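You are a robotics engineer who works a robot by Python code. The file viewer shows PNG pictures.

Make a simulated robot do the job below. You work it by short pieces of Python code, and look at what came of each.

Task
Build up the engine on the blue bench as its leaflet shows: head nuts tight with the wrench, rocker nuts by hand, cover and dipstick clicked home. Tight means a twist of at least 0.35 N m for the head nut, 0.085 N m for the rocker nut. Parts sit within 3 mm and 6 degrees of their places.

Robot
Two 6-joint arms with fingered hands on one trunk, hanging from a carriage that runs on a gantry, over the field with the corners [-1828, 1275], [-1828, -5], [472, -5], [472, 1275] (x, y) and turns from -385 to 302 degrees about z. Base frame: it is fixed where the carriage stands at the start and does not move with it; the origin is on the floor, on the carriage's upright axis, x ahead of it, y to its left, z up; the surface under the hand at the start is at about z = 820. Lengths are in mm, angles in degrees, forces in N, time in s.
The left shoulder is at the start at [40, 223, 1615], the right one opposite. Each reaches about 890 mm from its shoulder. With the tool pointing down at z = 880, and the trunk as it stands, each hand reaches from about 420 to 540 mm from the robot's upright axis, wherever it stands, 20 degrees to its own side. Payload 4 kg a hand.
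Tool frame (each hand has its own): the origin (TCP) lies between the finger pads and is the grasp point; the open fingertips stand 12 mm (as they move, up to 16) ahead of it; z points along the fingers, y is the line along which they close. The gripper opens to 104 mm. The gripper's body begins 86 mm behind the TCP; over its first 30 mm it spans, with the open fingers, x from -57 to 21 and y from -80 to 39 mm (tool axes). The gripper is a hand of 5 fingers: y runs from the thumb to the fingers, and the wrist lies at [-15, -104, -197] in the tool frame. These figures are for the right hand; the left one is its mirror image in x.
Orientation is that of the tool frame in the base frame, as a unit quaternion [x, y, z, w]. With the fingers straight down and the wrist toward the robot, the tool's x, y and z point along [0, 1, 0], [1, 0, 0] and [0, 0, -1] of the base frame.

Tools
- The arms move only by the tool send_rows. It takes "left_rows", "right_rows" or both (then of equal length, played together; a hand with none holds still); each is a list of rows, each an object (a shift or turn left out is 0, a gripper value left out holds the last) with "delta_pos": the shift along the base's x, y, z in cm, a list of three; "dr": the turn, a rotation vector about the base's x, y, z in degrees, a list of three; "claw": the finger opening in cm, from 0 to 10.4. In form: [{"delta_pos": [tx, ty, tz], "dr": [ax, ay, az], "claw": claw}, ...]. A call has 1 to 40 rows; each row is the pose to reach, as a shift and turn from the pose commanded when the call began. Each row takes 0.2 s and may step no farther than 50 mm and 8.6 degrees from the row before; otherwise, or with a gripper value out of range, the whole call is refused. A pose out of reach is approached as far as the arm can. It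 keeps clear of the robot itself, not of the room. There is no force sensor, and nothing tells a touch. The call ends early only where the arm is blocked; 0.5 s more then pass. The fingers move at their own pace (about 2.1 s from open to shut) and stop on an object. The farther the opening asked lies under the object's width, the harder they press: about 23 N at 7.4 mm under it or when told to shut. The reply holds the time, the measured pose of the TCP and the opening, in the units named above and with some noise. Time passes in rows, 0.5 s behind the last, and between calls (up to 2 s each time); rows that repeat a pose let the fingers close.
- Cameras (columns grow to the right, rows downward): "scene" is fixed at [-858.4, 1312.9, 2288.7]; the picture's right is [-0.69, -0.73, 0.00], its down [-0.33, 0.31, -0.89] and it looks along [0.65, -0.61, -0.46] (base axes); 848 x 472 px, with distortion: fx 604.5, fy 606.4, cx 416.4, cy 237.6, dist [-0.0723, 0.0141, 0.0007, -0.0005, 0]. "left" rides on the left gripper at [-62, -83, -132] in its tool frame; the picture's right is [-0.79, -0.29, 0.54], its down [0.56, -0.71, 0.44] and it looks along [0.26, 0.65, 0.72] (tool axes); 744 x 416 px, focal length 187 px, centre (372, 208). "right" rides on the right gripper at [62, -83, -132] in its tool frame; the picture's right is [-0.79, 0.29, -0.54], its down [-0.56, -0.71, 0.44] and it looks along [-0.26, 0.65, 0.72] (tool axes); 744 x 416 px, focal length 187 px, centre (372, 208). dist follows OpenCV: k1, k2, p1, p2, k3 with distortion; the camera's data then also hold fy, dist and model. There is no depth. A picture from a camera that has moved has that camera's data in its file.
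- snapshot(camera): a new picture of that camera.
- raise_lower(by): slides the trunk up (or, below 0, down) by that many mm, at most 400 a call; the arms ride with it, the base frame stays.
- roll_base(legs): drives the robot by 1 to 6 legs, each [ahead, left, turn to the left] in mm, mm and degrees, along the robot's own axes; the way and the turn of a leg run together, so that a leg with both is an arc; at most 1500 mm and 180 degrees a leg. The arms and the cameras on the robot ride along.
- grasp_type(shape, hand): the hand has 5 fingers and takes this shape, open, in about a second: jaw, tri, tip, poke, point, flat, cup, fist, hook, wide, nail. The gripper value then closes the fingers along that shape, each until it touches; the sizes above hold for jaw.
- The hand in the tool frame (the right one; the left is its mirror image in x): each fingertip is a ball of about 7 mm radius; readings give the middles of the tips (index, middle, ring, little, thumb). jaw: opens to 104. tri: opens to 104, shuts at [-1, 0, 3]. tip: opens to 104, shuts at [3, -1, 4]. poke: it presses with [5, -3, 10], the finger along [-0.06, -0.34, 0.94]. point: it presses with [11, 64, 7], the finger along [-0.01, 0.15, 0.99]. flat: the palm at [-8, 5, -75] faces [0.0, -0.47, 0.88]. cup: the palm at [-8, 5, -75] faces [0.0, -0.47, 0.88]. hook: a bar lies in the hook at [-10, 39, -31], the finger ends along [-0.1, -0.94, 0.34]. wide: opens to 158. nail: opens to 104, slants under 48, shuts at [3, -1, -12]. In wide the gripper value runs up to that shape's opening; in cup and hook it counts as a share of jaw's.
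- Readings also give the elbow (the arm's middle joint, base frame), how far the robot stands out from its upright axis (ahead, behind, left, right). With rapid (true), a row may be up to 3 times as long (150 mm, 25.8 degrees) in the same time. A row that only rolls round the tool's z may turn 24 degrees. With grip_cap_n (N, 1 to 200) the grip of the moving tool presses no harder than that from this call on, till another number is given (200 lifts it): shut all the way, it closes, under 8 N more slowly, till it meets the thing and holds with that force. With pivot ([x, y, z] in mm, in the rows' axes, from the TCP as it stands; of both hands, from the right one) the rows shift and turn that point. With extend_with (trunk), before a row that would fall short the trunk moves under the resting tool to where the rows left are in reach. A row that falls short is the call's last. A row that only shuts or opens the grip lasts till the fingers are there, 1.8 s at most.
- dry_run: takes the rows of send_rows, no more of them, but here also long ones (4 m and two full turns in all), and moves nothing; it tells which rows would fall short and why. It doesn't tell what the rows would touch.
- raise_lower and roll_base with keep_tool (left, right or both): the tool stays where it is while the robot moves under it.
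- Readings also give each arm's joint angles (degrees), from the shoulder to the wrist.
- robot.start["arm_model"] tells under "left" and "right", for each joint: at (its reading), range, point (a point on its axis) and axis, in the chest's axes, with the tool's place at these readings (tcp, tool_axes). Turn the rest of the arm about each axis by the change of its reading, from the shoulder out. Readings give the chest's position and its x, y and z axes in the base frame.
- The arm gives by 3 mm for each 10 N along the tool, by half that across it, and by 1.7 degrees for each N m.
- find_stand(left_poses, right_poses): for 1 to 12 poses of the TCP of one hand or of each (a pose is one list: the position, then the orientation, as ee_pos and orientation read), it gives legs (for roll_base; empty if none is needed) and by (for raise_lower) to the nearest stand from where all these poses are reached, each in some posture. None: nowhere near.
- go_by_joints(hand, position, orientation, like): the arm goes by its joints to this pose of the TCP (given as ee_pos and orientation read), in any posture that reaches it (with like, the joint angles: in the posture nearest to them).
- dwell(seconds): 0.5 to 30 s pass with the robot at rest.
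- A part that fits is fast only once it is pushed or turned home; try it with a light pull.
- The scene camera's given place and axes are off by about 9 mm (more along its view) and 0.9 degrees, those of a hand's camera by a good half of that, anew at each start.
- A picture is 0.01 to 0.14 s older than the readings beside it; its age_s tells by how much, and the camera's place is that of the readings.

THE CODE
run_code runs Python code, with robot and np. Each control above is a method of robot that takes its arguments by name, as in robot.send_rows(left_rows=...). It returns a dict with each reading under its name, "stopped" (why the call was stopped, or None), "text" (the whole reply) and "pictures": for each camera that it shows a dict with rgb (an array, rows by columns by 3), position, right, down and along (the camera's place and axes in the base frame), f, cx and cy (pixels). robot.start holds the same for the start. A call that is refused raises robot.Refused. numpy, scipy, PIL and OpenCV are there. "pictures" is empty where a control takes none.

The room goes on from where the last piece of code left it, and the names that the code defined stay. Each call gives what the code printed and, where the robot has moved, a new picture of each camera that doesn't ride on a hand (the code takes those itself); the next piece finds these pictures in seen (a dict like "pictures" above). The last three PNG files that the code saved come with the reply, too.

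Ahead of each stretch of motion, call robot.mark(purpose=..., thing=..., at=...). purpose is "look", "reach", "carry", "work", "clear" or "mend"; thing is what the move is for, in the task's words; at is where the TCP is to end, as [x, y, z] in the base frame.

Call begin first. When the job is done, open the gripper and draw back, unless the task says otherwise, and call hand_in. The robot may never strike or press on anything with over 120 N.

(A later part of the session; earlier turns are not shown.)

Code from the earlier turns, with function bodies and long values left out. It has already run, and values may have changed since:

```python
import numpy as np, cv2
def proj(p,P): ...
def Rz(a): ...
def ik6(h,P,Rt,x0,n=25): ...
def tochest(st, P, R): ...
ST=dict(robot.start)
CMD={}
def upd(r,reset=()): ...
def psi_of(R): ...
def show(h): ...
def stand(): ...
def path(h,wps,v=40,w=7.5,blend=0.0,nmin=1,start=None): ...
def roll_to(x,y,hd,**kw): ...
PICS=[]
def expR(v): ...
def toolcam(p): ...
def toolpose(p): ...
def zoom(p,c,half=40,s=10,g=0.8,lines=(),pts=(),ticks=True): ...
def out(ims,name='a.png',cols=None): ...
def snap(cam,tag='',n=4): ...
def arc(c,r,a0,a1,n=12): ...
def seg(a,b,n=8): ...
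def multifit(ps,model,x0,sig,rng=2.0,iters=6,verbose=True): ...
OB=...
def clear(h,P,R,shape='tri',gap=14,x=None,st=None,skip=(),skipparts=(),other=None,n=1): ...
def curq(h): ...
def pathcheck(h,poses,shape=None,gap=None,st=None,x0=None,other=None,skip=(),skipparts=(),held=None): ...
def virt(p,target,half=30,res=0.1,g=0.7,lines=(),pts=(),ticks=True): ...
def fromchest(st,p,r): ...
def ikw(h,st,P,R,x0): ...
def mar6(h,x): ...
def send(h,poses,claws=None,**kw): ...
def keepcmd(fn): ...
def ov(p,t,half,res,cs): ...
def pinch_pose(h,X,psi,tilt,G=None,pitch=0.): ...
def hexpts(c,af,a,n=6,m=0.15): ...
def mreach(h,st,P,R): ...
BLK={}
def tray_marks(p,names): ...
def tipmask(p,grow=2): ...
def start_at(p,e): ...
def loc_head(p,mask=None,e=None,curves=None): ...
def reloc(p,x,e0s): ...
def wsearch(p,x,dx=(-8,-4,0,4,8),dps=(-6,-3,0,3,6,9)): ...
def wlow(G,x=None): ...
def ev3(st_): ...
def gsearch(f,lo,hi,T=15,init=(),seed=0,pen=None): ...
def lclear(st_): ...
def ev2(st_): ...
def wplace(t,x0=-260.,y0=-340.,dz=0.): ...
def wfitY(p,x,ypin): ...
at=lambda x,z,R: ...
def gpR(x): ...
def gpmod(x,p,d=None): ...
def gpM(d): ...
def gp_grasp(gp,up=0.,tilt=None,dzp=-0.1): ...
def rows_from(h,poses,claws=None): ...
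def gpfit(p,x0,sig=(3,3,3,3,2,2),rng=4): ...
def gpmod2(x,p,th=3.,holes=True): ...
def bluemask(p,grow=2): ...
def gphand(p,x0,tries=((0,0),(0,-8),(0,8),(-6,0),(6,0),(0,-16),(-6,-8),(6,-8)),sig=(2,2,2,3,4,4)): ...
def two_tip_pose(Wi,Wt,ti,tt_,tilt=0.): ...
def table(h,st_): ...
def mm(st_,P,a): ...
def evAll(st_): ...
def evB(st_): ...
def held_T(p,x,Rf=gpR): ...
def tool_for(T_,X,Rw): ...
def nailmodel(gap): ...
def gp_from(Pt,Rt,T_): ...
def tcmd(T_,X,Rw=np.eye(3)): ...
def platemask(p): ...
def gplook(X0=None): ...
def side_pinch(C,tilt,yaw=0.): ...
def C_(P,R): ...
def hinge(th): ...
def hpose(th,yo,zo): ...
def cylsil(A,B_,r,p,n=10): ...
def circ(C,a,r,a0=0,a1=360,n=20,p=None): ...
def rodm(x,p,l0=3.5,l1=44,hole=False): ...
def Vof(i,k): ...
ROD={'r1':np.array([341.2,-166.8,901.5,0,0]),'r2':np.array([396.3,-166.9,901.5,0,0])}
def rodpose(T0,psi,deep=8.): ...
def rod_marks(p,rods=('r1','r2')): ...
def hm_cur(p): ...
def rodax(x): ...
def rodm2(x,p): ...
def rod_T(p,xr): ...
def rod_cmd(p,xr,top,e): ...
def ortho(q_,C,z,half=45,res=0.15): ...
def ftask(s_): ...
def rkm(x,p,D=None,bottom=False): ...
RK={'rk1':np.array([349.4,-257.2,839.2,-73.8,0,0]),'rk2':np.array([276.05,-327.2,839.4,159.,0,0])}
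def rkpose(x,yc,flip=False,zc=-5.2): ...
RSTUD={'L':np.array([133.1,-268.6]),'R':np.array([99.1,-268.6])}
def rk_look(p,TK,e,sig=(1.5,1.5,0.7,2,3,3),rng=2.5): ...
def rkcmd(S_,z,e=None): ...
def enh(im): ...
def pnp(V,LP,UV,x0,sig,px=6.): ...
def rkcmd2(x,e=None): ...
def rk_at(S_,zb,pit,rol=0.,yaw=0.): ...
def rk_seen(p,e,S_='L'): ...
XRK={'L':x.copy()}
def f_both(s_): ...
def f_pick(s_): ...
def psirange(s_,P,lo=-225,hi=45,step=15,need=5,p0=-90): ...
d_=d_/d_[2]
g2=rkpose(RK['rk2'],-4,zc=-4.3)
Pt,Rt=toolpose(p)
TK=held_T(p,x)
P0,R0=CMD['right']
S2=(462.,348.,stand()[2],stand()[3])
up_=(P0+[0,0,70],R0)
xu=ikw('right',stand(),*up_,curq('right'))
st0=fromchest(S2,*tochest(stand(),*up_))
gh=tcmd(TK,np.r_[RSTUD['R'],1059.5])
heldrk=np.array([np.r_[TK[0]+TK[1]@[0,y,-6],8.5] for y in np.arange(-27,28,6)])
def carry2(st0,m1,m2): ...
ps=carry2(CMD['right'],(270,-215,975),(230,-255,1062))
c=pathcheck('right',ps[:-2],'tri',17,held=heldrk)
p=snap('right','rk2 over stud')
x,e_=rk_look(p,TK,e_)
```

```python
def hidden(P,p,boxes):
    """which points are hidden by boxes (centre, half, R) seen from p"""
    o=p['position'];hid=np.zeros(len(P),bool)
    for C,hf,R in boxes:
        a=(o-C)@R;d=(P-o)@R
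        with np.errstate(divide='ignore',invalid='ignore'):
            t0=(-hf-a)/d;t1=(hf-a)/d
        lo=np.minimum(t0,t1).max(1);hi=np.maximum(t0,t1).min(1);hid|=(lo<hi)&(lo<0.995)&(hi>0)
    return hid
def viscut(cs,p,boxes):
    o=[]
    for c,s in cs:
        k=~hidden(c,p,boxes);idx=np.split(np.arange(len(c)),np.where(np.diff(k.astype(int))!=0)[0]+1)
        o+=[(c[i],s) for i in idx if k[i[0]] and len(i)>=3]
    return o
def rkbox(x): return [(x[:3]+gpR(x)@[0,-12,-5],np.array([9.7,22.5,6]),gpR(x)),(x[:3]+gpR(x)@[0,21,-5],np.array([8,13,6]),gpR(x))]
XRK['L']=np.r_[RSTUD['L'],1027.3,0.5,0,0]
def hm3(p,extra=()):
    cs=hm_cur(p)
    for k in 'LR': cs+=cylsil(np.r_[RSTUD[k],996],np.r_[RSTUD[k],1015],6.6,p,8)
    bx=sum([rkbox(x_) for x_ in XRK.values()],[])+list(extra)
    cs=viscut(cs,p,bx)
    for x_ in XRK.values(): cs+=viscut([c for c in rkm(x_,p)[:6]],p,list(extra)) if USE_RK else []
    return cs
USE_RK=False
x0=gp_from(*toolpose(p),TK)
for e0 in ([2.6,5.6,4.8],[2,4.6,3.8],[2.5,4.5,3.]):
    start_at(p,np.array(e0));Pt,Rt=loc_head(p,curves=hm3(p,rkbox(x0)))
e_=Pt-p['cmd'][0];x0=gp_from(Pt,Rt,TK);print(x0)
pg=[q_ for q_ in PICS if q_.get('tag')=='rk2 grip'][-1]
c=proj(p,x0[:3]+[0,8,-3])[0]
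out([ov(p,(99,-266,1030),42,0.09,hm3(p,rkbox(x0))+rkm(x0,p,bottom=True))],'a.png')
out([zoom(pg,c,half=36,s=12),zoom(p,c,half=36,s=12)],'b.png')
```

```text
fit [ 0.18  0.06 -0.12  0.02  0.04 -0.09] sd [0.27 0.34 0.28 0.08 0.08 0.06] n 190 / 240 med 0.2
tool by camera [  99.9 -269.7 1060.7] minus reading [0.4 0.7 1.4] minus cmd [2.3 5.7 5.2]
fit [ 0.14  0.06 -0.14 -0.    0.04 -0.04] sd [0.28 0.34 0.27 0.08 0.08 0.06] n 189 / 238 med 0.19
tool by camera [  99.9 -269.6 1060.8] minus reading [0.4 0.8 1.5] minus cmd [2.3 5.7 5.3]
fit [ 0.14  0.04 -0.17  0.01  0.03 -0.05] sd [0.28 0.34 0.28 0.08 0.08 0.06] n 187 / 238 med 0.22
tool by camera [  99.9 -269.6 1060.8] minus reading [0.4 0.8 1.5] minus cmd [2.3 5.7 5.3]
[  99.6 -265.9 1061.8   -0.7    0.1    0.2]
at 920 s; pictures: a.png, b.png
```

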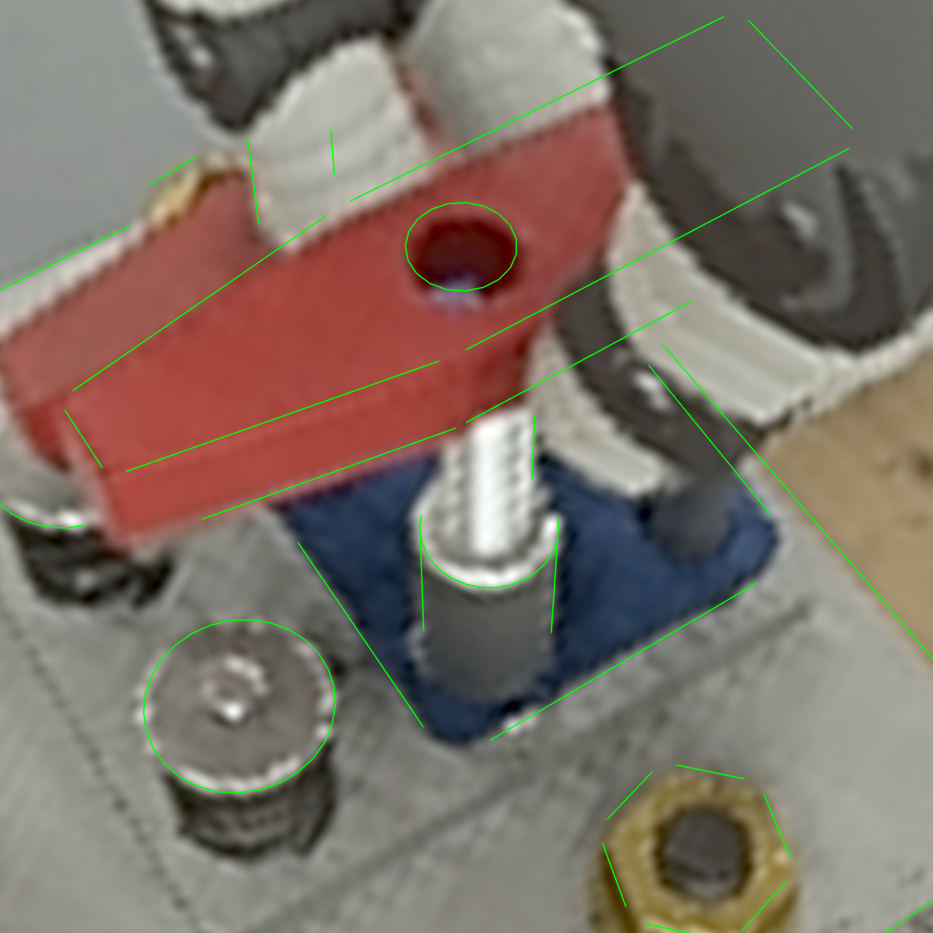

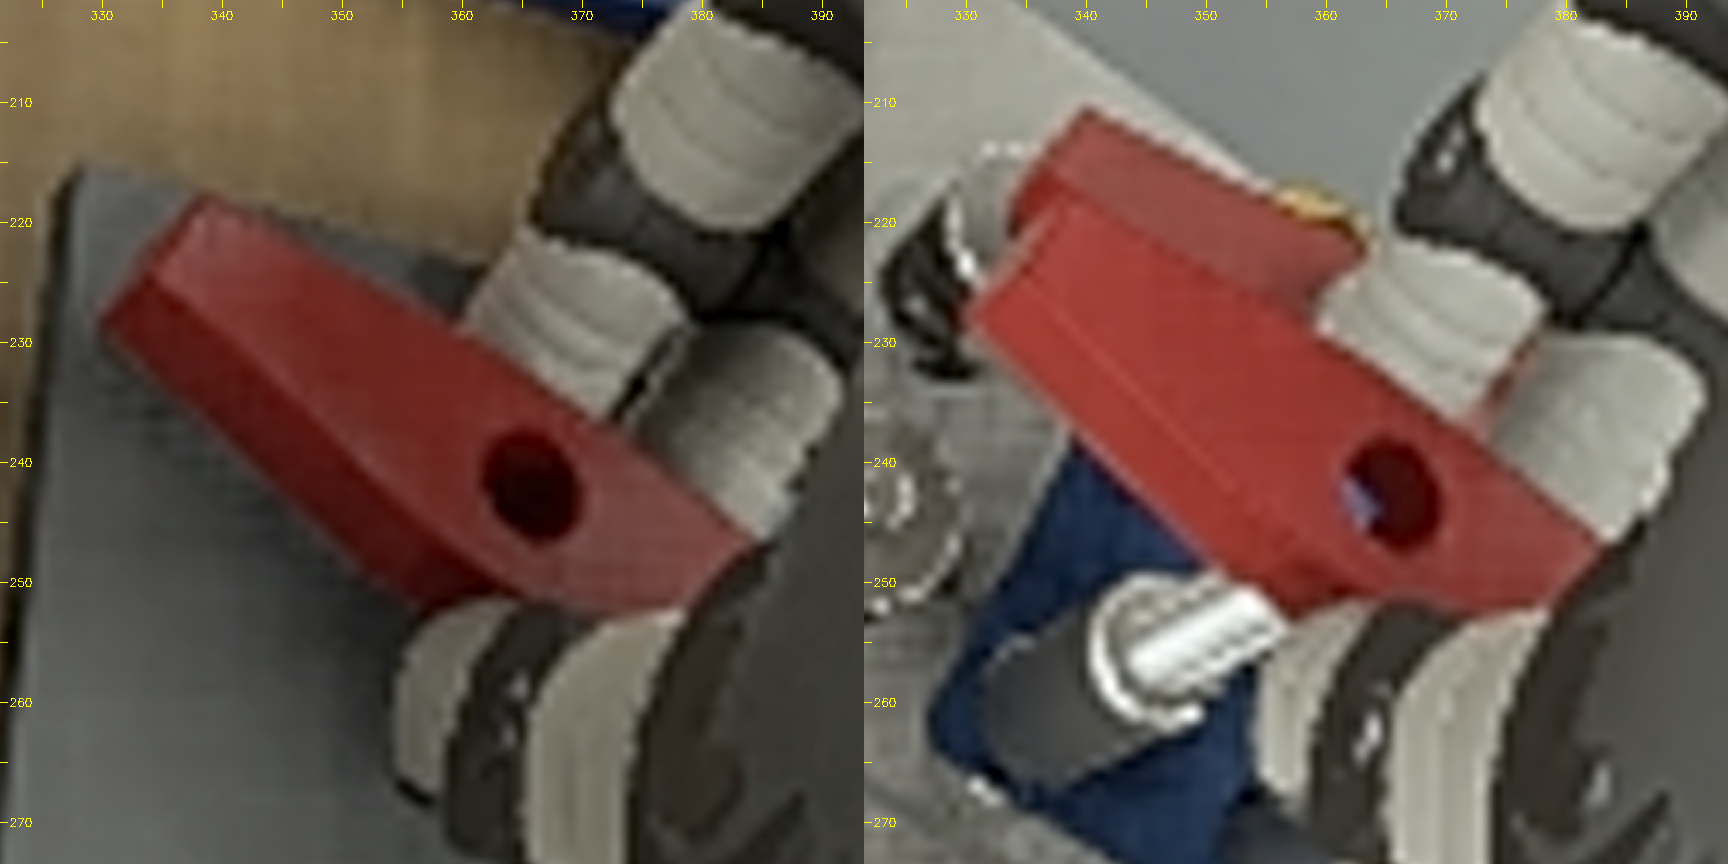

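```python
x=pnp(p,[(0,0,0),(4,33,0),(-4,33,0),(-4,33,-10)],[(365.4,242.7),(338.5,217.8),(334.3,224.2),(330.2,228.0)],x0,np.array([1.,1.,0.5,2,2,2]),px=0.3)
p['mask']=tipmask(p)
x=multifit([p],lambda x,p:rkm(x,p,bottom=True),x,[0.7,0.7,0.4,1.5,1.5,1.5],rng=0.8)
Pt,Rt=toolpose(p);print(((Pt+p['tips'][[0,1,4]]@Rt.T-x[:3])@gpR(x)).round(1), x[:3]+gpR(x)@[0,0,-10])
sm=lambda y,p:viscut(cylsil(np.r_[y[:2],997],np.r_[y[:2],1015],y[2],p,10)+cylsil(np.r_[y[:2],1024],np.r_[y[:2],1040],y[3],p,8)+[(circ(np.r_[y[:2],1016.2],[0,0,1],y[2],-80,80,12,p),0)],p,rkbox(x))
y=multifit([p],sm,np.r_[RSTUD['R'],6.6,3.9],[1,1,0.3,0.3],rng=1.0)
out([ov(p,(99,-266,1035),33,0.07,sm(y,p)+rkm(x,p,bottom=True))],'a.png')
```

```text
pnp [  98.7 -265.5 1061.4   -3.    -0.1   -1.3] sd [0.4 0.2 0.4 0.9 1.3 1.5] res 0.38694315608540825
fit [  98.32 -265.45 1061.35   -2.76   -0.45   -1.58] sd [0.36 0.2  0.38 1.02 1.24 1.2 ] med [0.09]
[[ 15.4   4.3  -4.3]
 [ 14.4 -13.6  -4.9]
 [-12.6  -4.7  -3.4]] [  98.6 -265.5 1051.4]
fit [  99.72 -268.69    6.94    4.06] sd [0.2  0.14 0.11 0.21] med [0.11]
at 920 s; pictures: a.png
```

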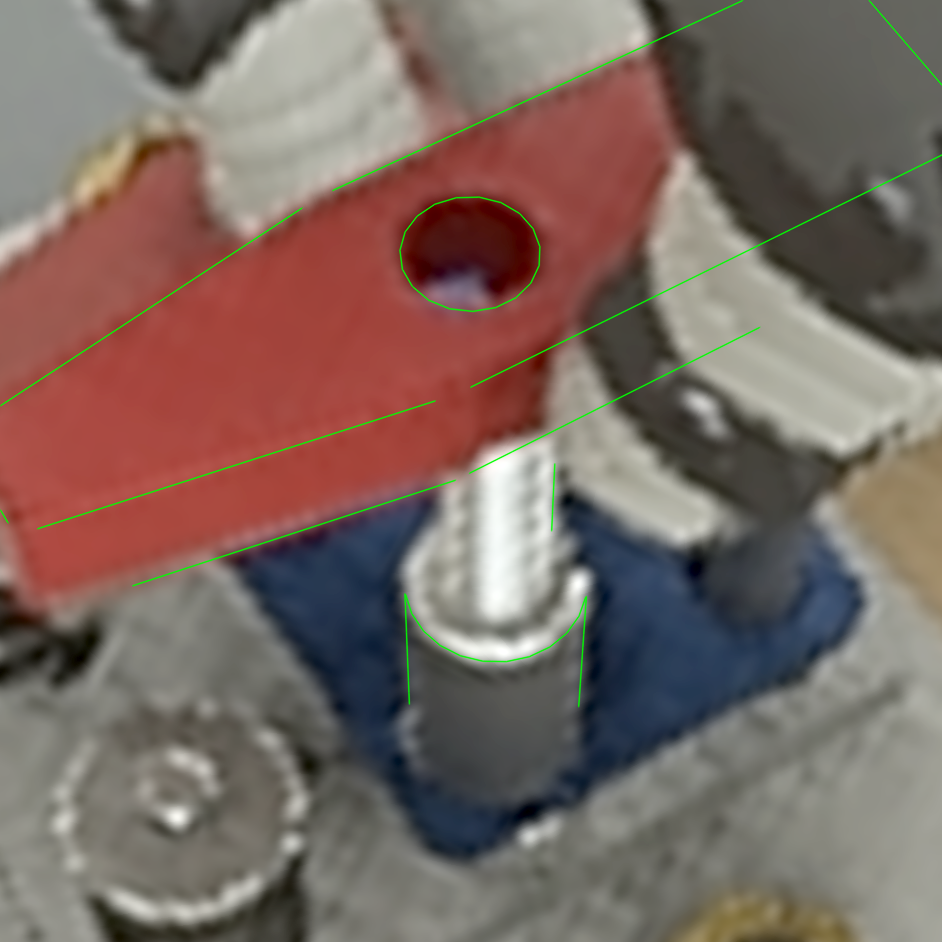

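```python
xk=np.array([98.8,-265.85,1060.6,-2.5,-0.3,-1.0]);TK=held_T(p,xk);PREF=p
RS_=dict(RSTUD);RSTUD['R']=np.array([99.3,-268.4])
ps=[rk_at('R',z,0.) for z in (1048.5,1046,1044,1042.2,1040.4,1038.4,1036)]
RSTUD.update(RS_)
print([(P-CMD['right'][0]).round(1).tolist() for P,R in ps]);print(pathcheck('right',ps,'tri',17))
send('right',ps);show('right')
p=snap('right','rk2 entering');print(p['tips'])
start_at(p,e_);x0=gp_from(*toolpose(p),TK)
Pt,Rt=loc_head(p,curves=hm3(p,rkbox(x0)));x0=gp_from(Pt,Rt,TK);print(x0)
out([ov(p,(99,-266,1035),36,0.09,rkm(x0,p,bottom=True)),virt(p,(99,-266,1035),half=36,res=0.09)])
```

```text
[[0.7, -2.5, -2.1], [0.7, -2.5, -4.6], [0.7, -2.5, -6.6], [0.7, -2.5, -8.4], [0.7, -2.5, -10.2], [0.7, -2.5, -12.2], [0.7, -2.5, -14.6]]
{'margin': 21.0, 'clear': (1.7, 'rstudL', 'index', 6), 'jump': 6, 'n': 7, 'x': array([ 25.9,  48.6,  51.5,  78.5, -93.5, -97.2])}
right t 922.3 P [ 100.6 -274.5 1045.8] err [2.3 3.3 4.9] rerr [-0.2  0.   0.7] psi 4.6 tilt 0.6 gap 11.3 q [ 24.   49.4  54.5  80.1 -93.5 -95.8]
[[  7.7  12.5   2.9]
 [-10.1   9.2   2.7]
 [-27.1  -5.  -66.2]
 [-43.2  -7.6 -70.4]
 [ -0.1 -12.3   2. ]]
fit [ 0.2  -0.03 -0.32  0.04  0.01 -0.09] sd [0.27 0.32 0.26 0.08 0.08 0.06] n 168 / 217 med 0.21
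tool by camera [ 100.7 -273.7 1045.3] minus reading [ 0.1  0.8 -0.5] minus cmd [2.4 4.2 4.4]
[  99.4 -270.  1045.1    0.1    0.1   -0.1]
at 922 s; pictures: scene, a.png
```

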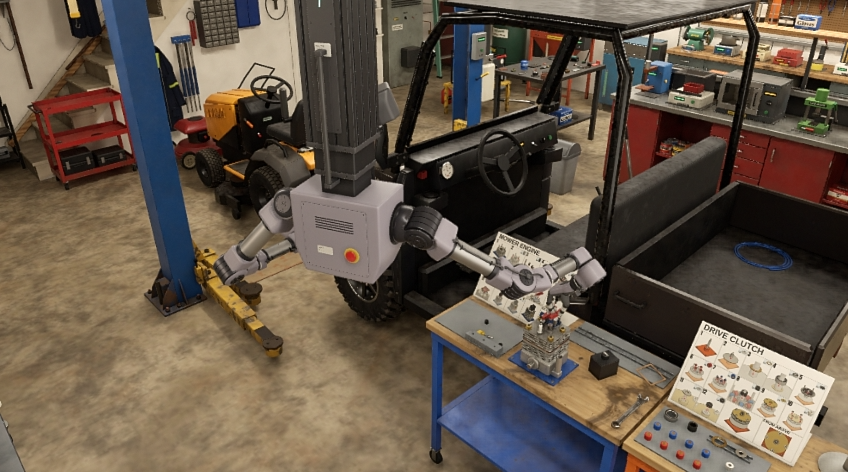

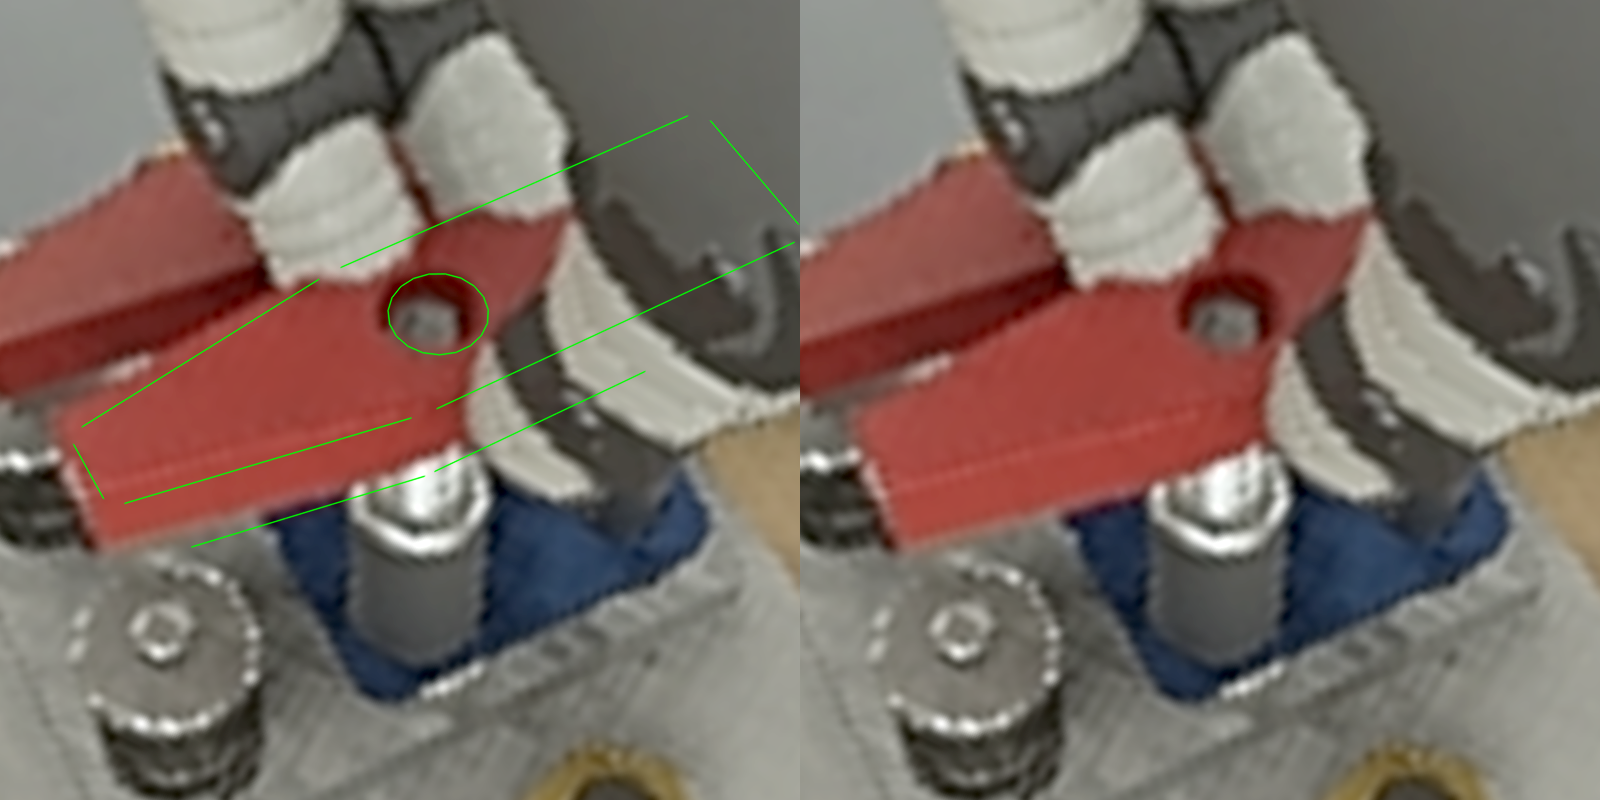

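```python
P0,R0=CMD['right']
send('right',[(P0+[0,0.8,-2.5],R0),(P0+[0,1,-4.5],R0)])
robot.mark(purpose='clear',thing='rocker',at=list(map(float,P0+e_+[-1,0,30])))
send('right',[(P0+[-0.7,1,-4.5],R0),(P0+[-1.5,1,-4],R0),(P0+[-1.5,1,2],R0),(P0+[-1.5,1,14],R0),(P0+[-1.5,1,25],R0),(P0+[-1.5,1,30],R0)],[23,23,23,26,32,32]);show('right')
p=snap('right','rk2 set');print(p['tips'])
XRK['R']=np.r_[RSTUD['R'],1027.3,0,0,0]
Pt,Rt=loc_head(p,e=[2.3,4.8,4.6],curves=hm3(p))
xs_={k:rk_seen(p,None,k) for k in 'RL'}
out([ov(p,(112,-266,1025),48,0.11,sum([rkm(x_,p,bottom=True) for x_ in xs_.values()],[])),virt(p,(112,-266,1025),half=48,res=0.11)])
```

```text
right t 925.6 P [  97.5 -272.6 1076.1] err [0.7 4.2 5.2] rerr [-0.1  0.1  0.7] psi 4.6 tilt 0.7 gap 28.9 q [ 21.1  53.1  61.3  84.7 -94.1 -91. ]
[[  7.5  23.    4.3]
 [ -8.8  23.    3.7]
 [-26.3  -6.6 -54.6]
 [-42.1  -9.1 -62.1]
 [ -0.2 -22.6   3.1]]
fit [-0.1  -0.13  0.1   0.04 -0.   -0.05] sd [0.31 0.35 0.32 0.08 0.08 0.06] n 170 / 222 med 0.27
tool by camera [  98.4 -272.7 1075.5] minus reading [ 0.9 -0.1 -0.6] minus cmd [1.6 4.1 4.6]
fit [  99.1  -268.31 1028.92   -1.28   -2.72    1.28] sd [0.3  0.17 0.68 1.08 2.32 1.  ] med [0.15]
fit [ 132.98 -268.59 1028.18    1.11   -0.67    0.55] sd [0.36 0.19 0.61 1.49 2.17 1.13] med [0.19]
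at 926 s; pictures: scene, a.png
```

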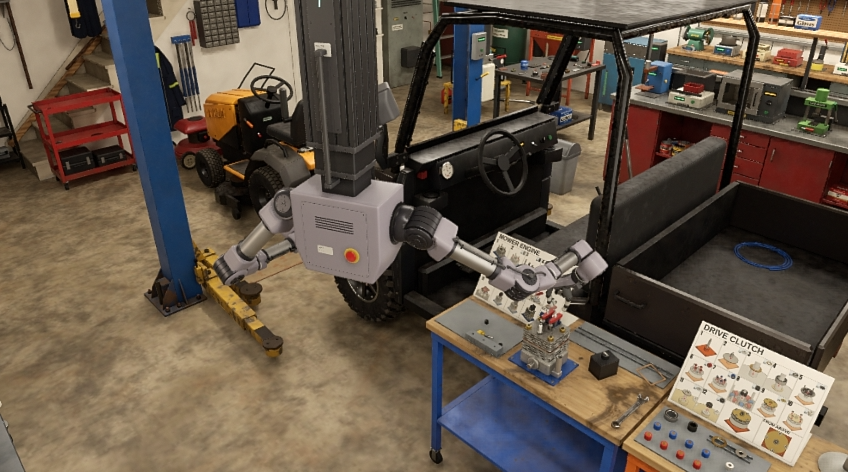

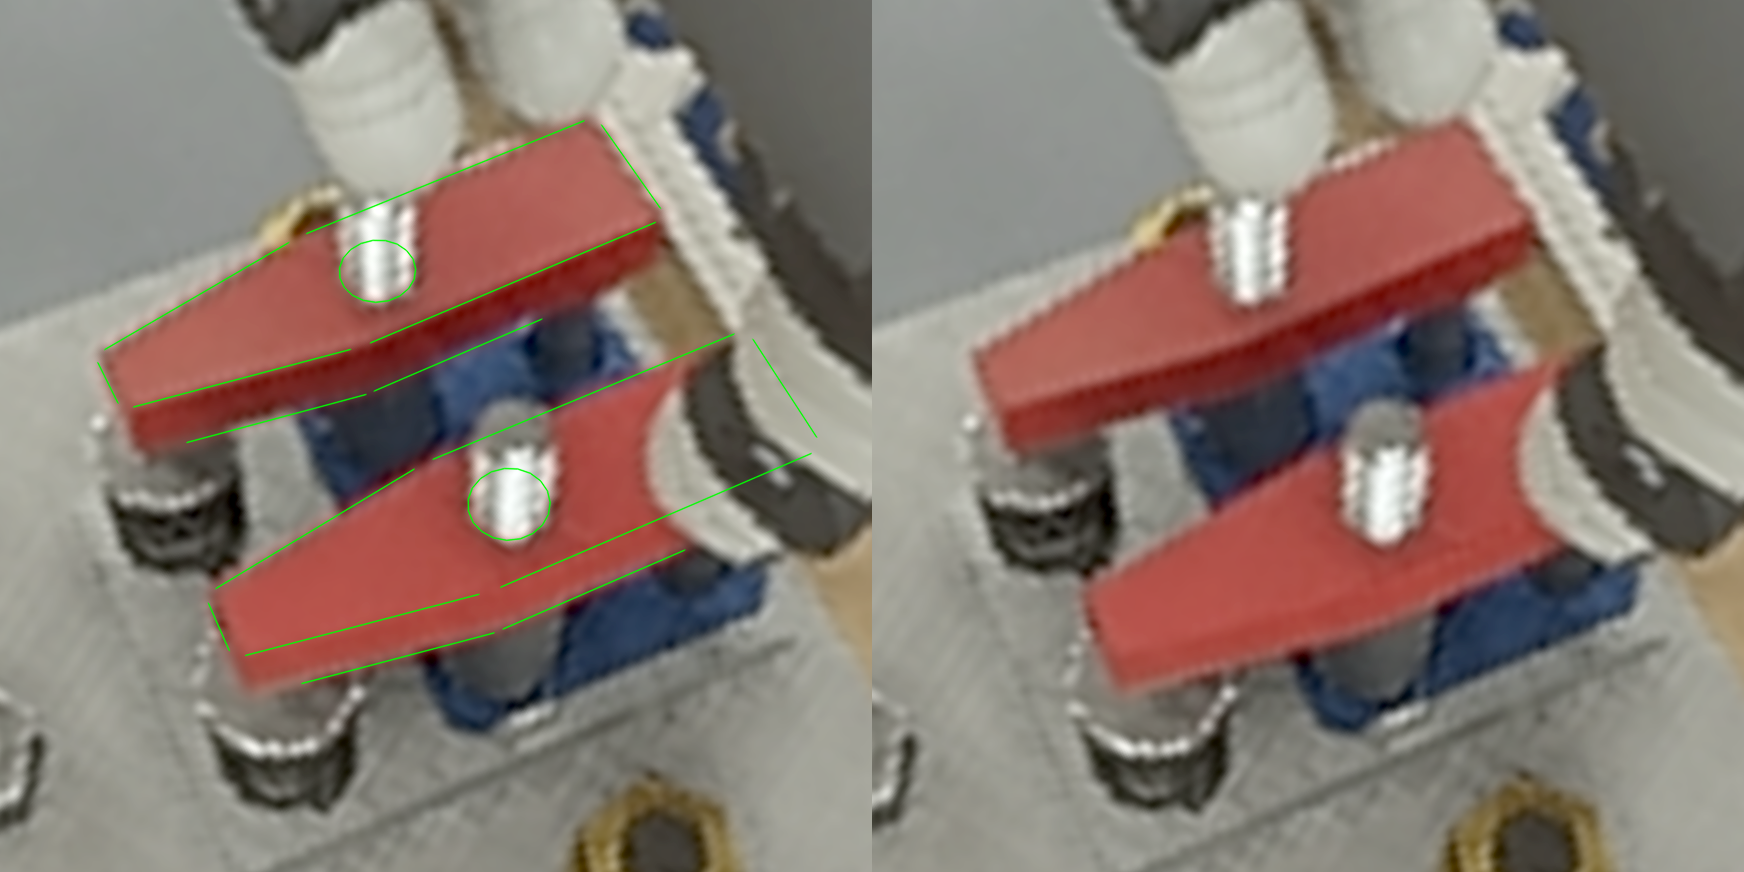

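```python
XRK={k:np.r_[RSTUD[k],1028.,y_,0,0] for k,y_ in (('L',0.8),('R',-0.8))}
OB['rockR']=('b',np.r_[RSTUD['R'],1021.],np.array([8.5,33,7]),np.eye(3))
GN=np.array([3.2,-0.7,3.3])
def bnpose(X,psi,deep=4.5): return pinch_pose('right',np.array(X[:3],float)-[0,0,deep],psi,0,G=GN)
def rolltab(s_,S_,a0=28,a1=-197,z=1047):
    P,R=bnpose(np.r_[RSTUD[S_],z],a0);m,xq=mreach('right',s_,*bnpose(np.r_[RSTUD[S_],z],-2));o=[]
    for a in np.arange(a0,a1-1,-15):
        pc,rc=tochest(s_,*bnpose(np.r_[RSTUD[S_],z],a));x2,e=ik6('right',pc,rc,xq,40);o.append((int(a),round(float(min(mar6('right',x2),(x2[2]-20)/2,-x2[4]-12) if e<0.5 else -e)),round(float(np.abs(x2-xq).max()))));xq=x2
    return o
stn=stand()
for s_ in (stn,(462,348,-72,1499),(470,320,-74,1499),(470,300,-78,1499)):
    print(np.round(s_),[round(float(mreach('right',s_,*bnpose(BLK[k],a))[0])) for k,a in (('blk1',-7.6),('blk1',-67.6),('blk2',22.1),('blk2',-37.9))])
    for S_ in 'LR': print('  ',S_,rolltab(s_,S_))
for k,a in (('blk1',-7.6),('blk1',-67.6),('blk2',22.1),('blk2',-37.9),('blk2',-7.9)):
    g=bnpose(BLK[k],a);m,xq=mreach('right',stn,*g);print(k,a,clear('right',*g,'tip',22,x=xq,st=stn,n=5,skip=(k,)))
```

```text
[ 462.  348.  -66. 1499.] [-1, 11, 11, 27]
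   L [(28, 15, 32), (13, 23, 16), (-2, 27, 16), (-17, 32, 18), (-32, 34, 23), (-47, 29, 27), (-62, 32, 25), (-77, 40, 18), (-92, 40, 13), (-107, 40, 11), (-122, 32, 10), (-137, 24, 9), (-152, 16, 10), (-167, 9, 11), (-182, 3, 12), (-197, -8, 12)]
   R [(28, 13, 33), (13, 19, 17), (-2, 24, 16), (-17, 29, 17), (-32, 32, 22), (-47, 24, 30), (-62, 25, 29), (-77, 33, 21), (-92, 39, 13), (-107, 39, 12), (-122, 36, 11), (-137, 26, 10), (-152, 18, 9), (-167, 11, 10), (-182, 5, 11), (-197, 0, 12)]
[ 462  348  -72 1499] [-4, 7, -1, 25]
   L [(28, 12, 35), (13, 20, 18), (-2, 25, 17), (-17, 30, 18), (-32, 33, 20), (-47, 36, 21), (-62, 38, 21), (-77, 38, 17), (-92, 38, 14), (-107, 37, 12), (-122, 33, 11), (-137, 26, 11), (-152, 19, 11), (-167, 13, 12), (-182, 7, 13), (-197, 3, 13)]
   R [(28, 6, 39), (13, 16, 22), (-2, 22, 18), (-17, 27, 18), (-32, 31, 20), (-47, 35, 23), (-62, 36, 23), (-77, 37, 19), (-92, 37, 15), (-107, 37, 12), (-122, 35, 11), (-137, 28, 11), (-152, 21, 11), (-167, 14, 11), (-182, 9, 12), (-197, 5, 13)]
[ 470  320  -74 1499] [-1, 5, 11, 24]
   L [(28, 11, 32), (13, 21, 16), (-2, 28, 16), (-17, 32, 17), (-32, 36, 20), (-47, 38, 21), (-62, 40, 20), (-77, 40, 17), (-92, 40, 14), (-107, 38, 12), (-122, 33, 11), (-137, 25, 11), (-152, 18, 11), (-167, 12, 12), (-182, 5, 13), (-197, 0, 13)]
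   R [(28, 10, 34), (13, 20, 17), (-2, 25, 17), (-17, 30, 17), (-32, 34, 20), (-47, 37, 23), (-62, 38, 22), (-77, 39, 19), (-92, 39, 15), (-107, 39, 12), (-122, 35, 10), (-137, 27, 10), (-152, 20, 11), (-167, 13, 11), (-182, 7, 12), (-197, 2, 13)]
[ 470  300  -78 1499] [0, 2, 12, 20]
   L [(28, 9, 32), (13, 18, 16), (-2, 29, 16), (-17, 33, 17), (-32, 36, 18), (-47, 39, 19), (-62, 40, 18), (-77, 41, 16), (-92, 37, 14), (-107, 32, 12), (-122, 27, 12), (-137, 24, 12), (-152, 19, 12), (-167, 12, 12), (-182, 6, 13), (-197, 0, 14)]
   R [(28, 8, 33), (13, 18, 17), (-2, 27, 16), (-17, 31, 17), (-32, 35, 19), (-47, 37, 21), (-62, 39, 20), (-77, 40, 18), (-92, 40, 14), (-107, 38, 12), (-122, 33, 11), (-137, 27, 11), (-152, 20, 11), (-167, 14, 12), (-182, 7, 12), (-197, 2, 13)]
blk1 -7.6 [(4.7, 'tray', 'indextip'), (7.7, 'table', 'indextip'), (63.0, 'dip', 'thumb'), (72.7, 'holder', 'thumb'), (77.8, 'leaf', 'little')]
blk1 -67.6 [(4.7, 'tray', 'indextip'), (7.7, 'table', 'indextip'), (44.2, 'dip', 'thumb'), (51.6, 'holder', 'thumb'), (79.8, 'leaf', 'index')]
blk2 22.1 [(-3.6, 'rockL', 'arm'), (-3.5, 'holder', 'index'), (-2.4, 'head', 'wrist'), (1.0, 'nutFL', 'wrist'), (2.0, 'valveL', 'arm')]
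blk2 -37.9 [(-8.9, 'holder', 'thumb'), (4.8, 'tray', 'indextip'), (7.8, 'table', 'indextip'), (15.8, 'dip', 'index'), (17.1, 'head', 'wrist')]
blk2 -7.9 [(-8.7, 'nutFL', 'wrist'), (-7.8, 'studFL', 'wrist'), (-6.2, 'head', 'wrist'), (-1.8, 'holder', 'thumb'), (4.8, 'tray', 'indextip')]
at 926 s; pictures: none, as the robot has not moved
```

```python
g=bnpose(BLK['blk1'],-67.6);e_=np.array([2.,3.2,4.6]);P0,R0=CMD['right']
hov=C_(g[0]+[0,0,28],g[1])
ps=path('right',[(P0+[110,10,0],Rz(-28)@R0),(hov[0]+[-25,4,70],Rz(6)@hov[1]),hov],v=46,w=7.7,blend=25)
c=pathcheck('right',ps,'tip',50);print(c)
assert c['margin']>5 and c['jump']<25 and c['clear'][0]>5
robot.mark(purpose='reach',thing='rocker nut',at=list(map(float,g[0])))
upd(robot.grasp_type(shape='tip',hand='right'))
send('right',ps,[28]*len(ps));show('right')
p=snap('right','blk1 hover');start_at(p,e_);print(p['tips'])
cs=tray_marks(p,['blk1','blk2'])+[(arc(np.r_[ROD[k][:2],847],4.9,0,360,20),0) for k in ROD]
Pt,Rt=loc_head(p,curves=cs)
out([ov(p,BLK['blk1'][:3],35,0.08,cs),cv2.resize(p['rgb'],(1565,875))[:,345:1220]])
```

```text
{'margin': 11.6, 'clear': (16.9, 'rstudL', 'indextip', 0), 'jump': 13, 'n': 13, 'x': array([ 17.4,   0.1,  52.5, -15.6, -35.2,  25.1])}
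right t 929.9 P [ 421.6 -281.8  869.2] err [3.7 3.2 6.1] rerr [ 0.3 -0.2  1. ] psi -80.2 tilt 0.6 gap 27.7 q [ 16.6  -0.2  55.  -14.3 -36.8  23. ]
[[  6.8  19.7   4.8]
 [-10.   -3.9 -46.8]
 [-26.3  -6.6 -54.6]
 [-42.1  -9.1 -62.1]
 [ -0.2 -21.5   3.2]]
fit [ 0.11 -0.04 -0.06  0.   -0.    0.  ] sd [0.41 0.54 0.88 0.1  0.1  0.1 ] n 18 / 19 med 0.12
tool by camera [ 421.8 -282.8  867.7] minus reading [ 0.2 -1.  -1.5] minus cmd [4.  2.3 4.6]
at 930 s; pictures: scene, a.png
```

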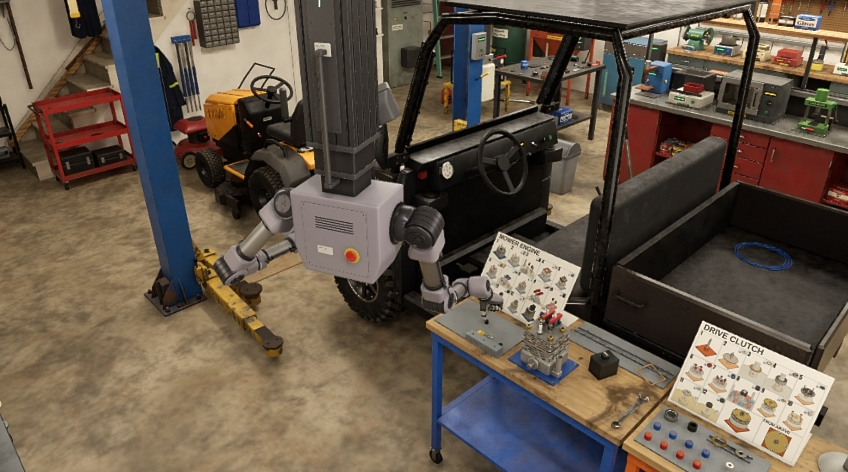

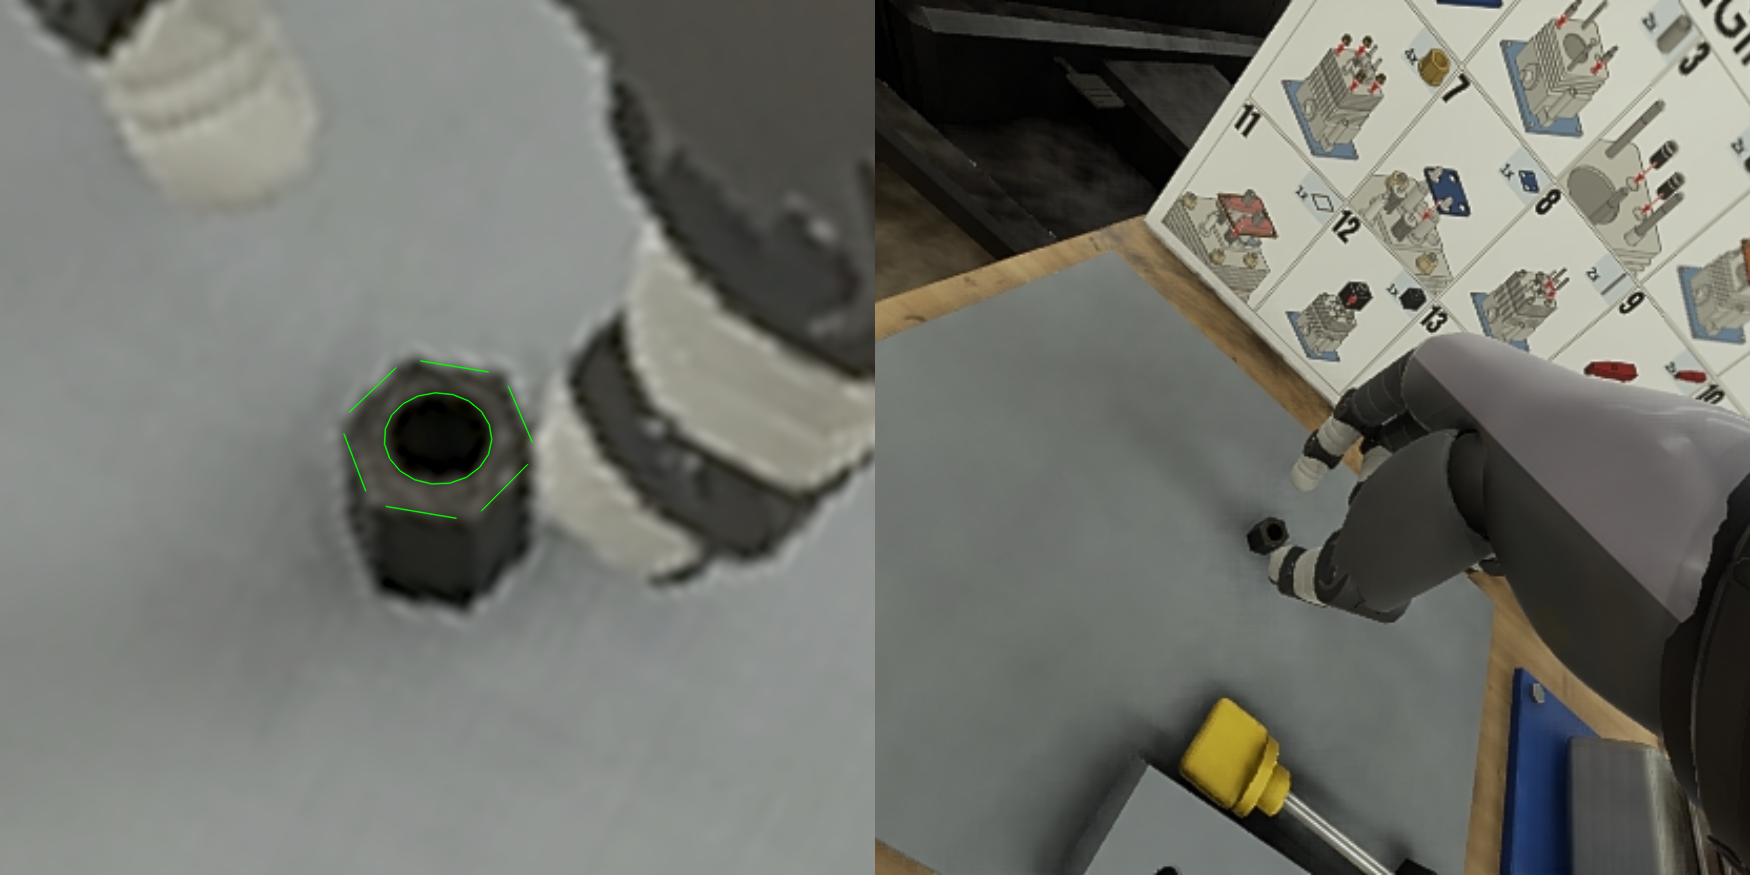

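```python
e_=np.array([4.1,2.7,5.2])
g=bnpose(BLK['blk1'],-67.6-0.4)
ps=path('right',[C_(*g)],v=14)
send('right',ps,[25]*len(ps))
send('right',[CMD['right']]*2,[0,0],grip_cap_n=6);show('right')
p=snap('right','blk1 grip');start_at(p,e_);print(p['tips'])
BH=16.5
def bnm(x,p):
    """black nut: top centre, hex angle, lean about x and y"""
    R=expR([x[4],x[5],0]);cs=[arc((0,0,0),4.1,0,360,20)]+hexpts(np.zeros(3),14.,x[3],n=5)
    c=(p['position']-x[:3])@R;a=np.degrees(np.arctan2(c[1],c[0]));r=14/np.sqrt(3)
    va=x[3]+30+60*np.arange(6);lat=np.sin(np.radians(va-a))
    for i in (lat.argmax(),lat.argmin()):
        v=r*np.array([np.cos(np.radians(va[i])),np.sin(np.radians(va[i])),0]);cs.append(seg(v-[0,0,2],v-[0,0,BH-2],7))
    for i,sg in enumerate(hexpts(np.array([0,0,-BH+0.4]),14.,x[3],n=5)):
        if np.cos(np.radians(x[3]+60*(i+1)-a))>0.25: cs.append(sg)
    return [(x[:3]+c_@R.T,0) for c_ in cs]
def thumbmask(p,r=8.3):
    m=np.ones(p['rgb'].shape[:2],np.uint8);q=toolcam(p);T_=p['tips'][4]
    for d,rr in (((0,0,0),r),((0.3,-2.5,-6),r+0.3),((0.8,-6,-12),r+1),((1.5,-11,-22),r+3),((2,-18,-34),r+5)):
        C=T_+d;uv=proj(q,C)[0];cv2.circle(m,(int(round(uv[0]*16)),int(round(uv[1]*16))),int(16*rr*q['f']/np.linalg.norm(C-q['position'])),0,-1,cv2.LINE_8,4)
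    return m
p['mask']=thumbmask(p)
x=multifit([p],bnm,np.r_[BLK['blk1'][:4],0,0],[1.5,1.5,0.5,6,1.5,1.5],rng=2,verbose=False);x=multifit([p],bnm,x,[1.5,1.5,0.5,6,1.5,1.5],rng=1.0)
Pt,Rt=toolpose(p);print((x[:3]-Pt)@Rt,x[3]-psi_of(Rt))
out([ov(p,BLK['blk1'][:3],25,0.06,bnm(x,p)),virt(p,BLK['blk1'][:3],half=25,res=0.06,g=0.5)])
```

```text
right t 932.2 P [ 418.9 -281.3  839.8] err [3.2 3.2 5.3] rerr [-0.2  0.2  0.7] psi -80.9 tilt 0.4 gap 5.4 q [ 19.3   0.   44.2 -18.8 -29.   28.3]
[[  6.4  10.4   5.2]
 [ -9.8  -3.  -51.4]
 [-26.8  -6.7 -59.6]
 [-42.3 -11.  -64.5]
 [ -1.6 -13.2   2.4]]
fit [ 422.5  -279.51  840.96   59.92   -0.35    1.75] sd [0.17 0.31 0.44 1.94 0.78 0.59] med [0.11]
[ 3.  -1.9 -1.3] 140.76303433764906
at 932 s; pictures: scene, a.png
```

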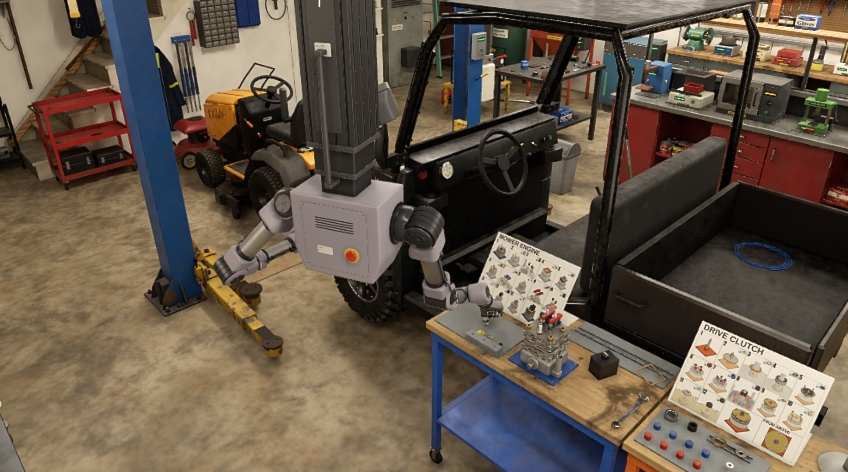

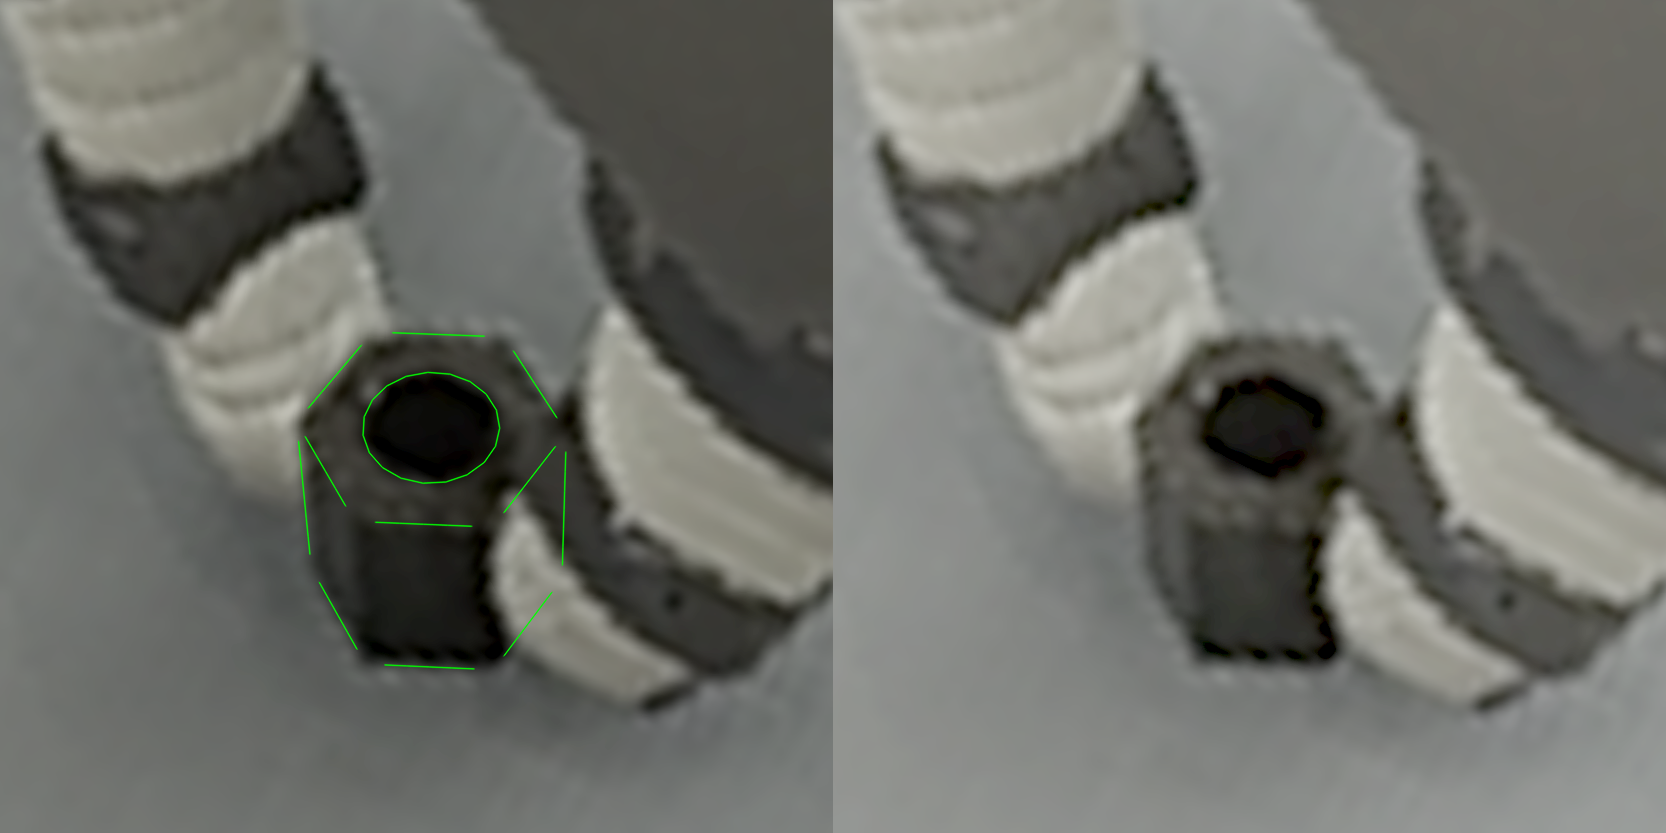

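```python
TN=(x[:3]-Pt)@Rt;AN=x[3]-psi_of(Rt);OB.pop('blk1',None)
P0,R0=CMD['right'];e_=np.array([2.0,4.5,4.6])
GN=np.array([3.0,-1.6,3.3])
g=bnpose(np.r_[RSTUD['R'],1066.],8);gh=C_(*g)
heldn=np.array([[3,-2,3,8.],[3,-2,9,8.]])
ps=path('right',[(P0+[0,0,20],R0)],v=12)[:-1]
ps=ps+path('right',[(P0+[-5,0,60],Rz(4)@R0),(np.array([260,-272,1052.]),Rz(-30)@gh[1]),(gh[0]+[60,0,10],Rz(-6)@gh[1]),(gh[0]+[0,0,6],gh[1]),gh],v=36,blend=10,start=ps[-1])
c=pathcheck('right',ps[2:-2],'tip',14,held=heldn);print(c)
assert c['margin']>5 and c['jump']<25
robot.mark(purpose='carry',thing='rocker nut',at=list(map(float,g[0]-[0,0,16])))
send('right',ps);show('right')
p=snap('right','blk1 over stud');print(p['tips'])
USE_RK=True
def nutbox(X): return [(np.array(X[:3])-[0,0,8.2],np.array([8.5,8.5,9]),np.eye(3))]
def bn_look(p,e,TN_,AN_,sig=(1,1,0.6,6,4,4)):
    start_at(p,np.array(e,float));Pt,Rt=toolpose(p);X=Pt+Rt@TN_
    Pt,Rt=loc_head(p,curves=hm3(p,nutbox(X)));X=Pt+Rt@TN_;p['mask']=thumbmask(p)
    x=multifit([p],bnm,np.r_[X,AN_+psi_of(Rt),0,0],list(sig),rng=2,verbose=False);x=multifit([p],bnm,x,list(sig),rng=1.0)
    print('in tool',(x[:3]-Pt)@Rt,'bottom',x[:3]-BH*expR([x[4],x[5],0])[:,2]);return x,Pt-p['cmd'][0]
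x,e_=bn_look(p,e_,TN,AN)
out([ov(p,(99,-268,1040),45,0.1,hm3(p,nutbox(x))),ov(p,(99,-268,1052),22.5,0.05,bnm(x,p))])
```

```text
{'margin': 12.1, 'clear': (7.9, 'rstudL', 'held', 11), 'jump': 12, 'n': 12, 'x': array([ 11.6,  54.7,  73.5,  88.2, -80.1, -72.8])}
right t 935.9 P [ 102.1 -273.1 1064.5] err [3.7 3.1 4.3] rerr [-0.3 -0.1  0.5] psi -5.1 tilt 0.0 gap 5.9 q [ 14.9  55.1  65.6  89.1 -84.8 -82.4]
[[  6.4  10.4   5.2]
 [ -9.5  -2.2 -58.5]
 [-27.3  -3.5 -65.6]
 [-42.8  -6.5 -70.5]
 [ -0.4 -13.4   2.8]]
fit [ 0.11  0.11  0.12 -0.    0.04 -0.09] sd [0.27 0.32 0.25 0.08 0.07 0.06] n 219 / 278 med 0.23
tool by camera [ 101.8 -272.7 1065.3] minus reading [-0.3  0.4  0.8] minus cmd [3.4 3.5 5.1]
fit [ 100.17 -268.69 1066.68  129.96   -2.42    0.32] sd [0.3  0.25 0.51 1.95 0.65 0.94] med [0.19]
in tool [ 3.9 -2.  -1.4] bottom [ 100.1 -269.4 1050.2]
at 936 s; pictures: scene, a.png
```

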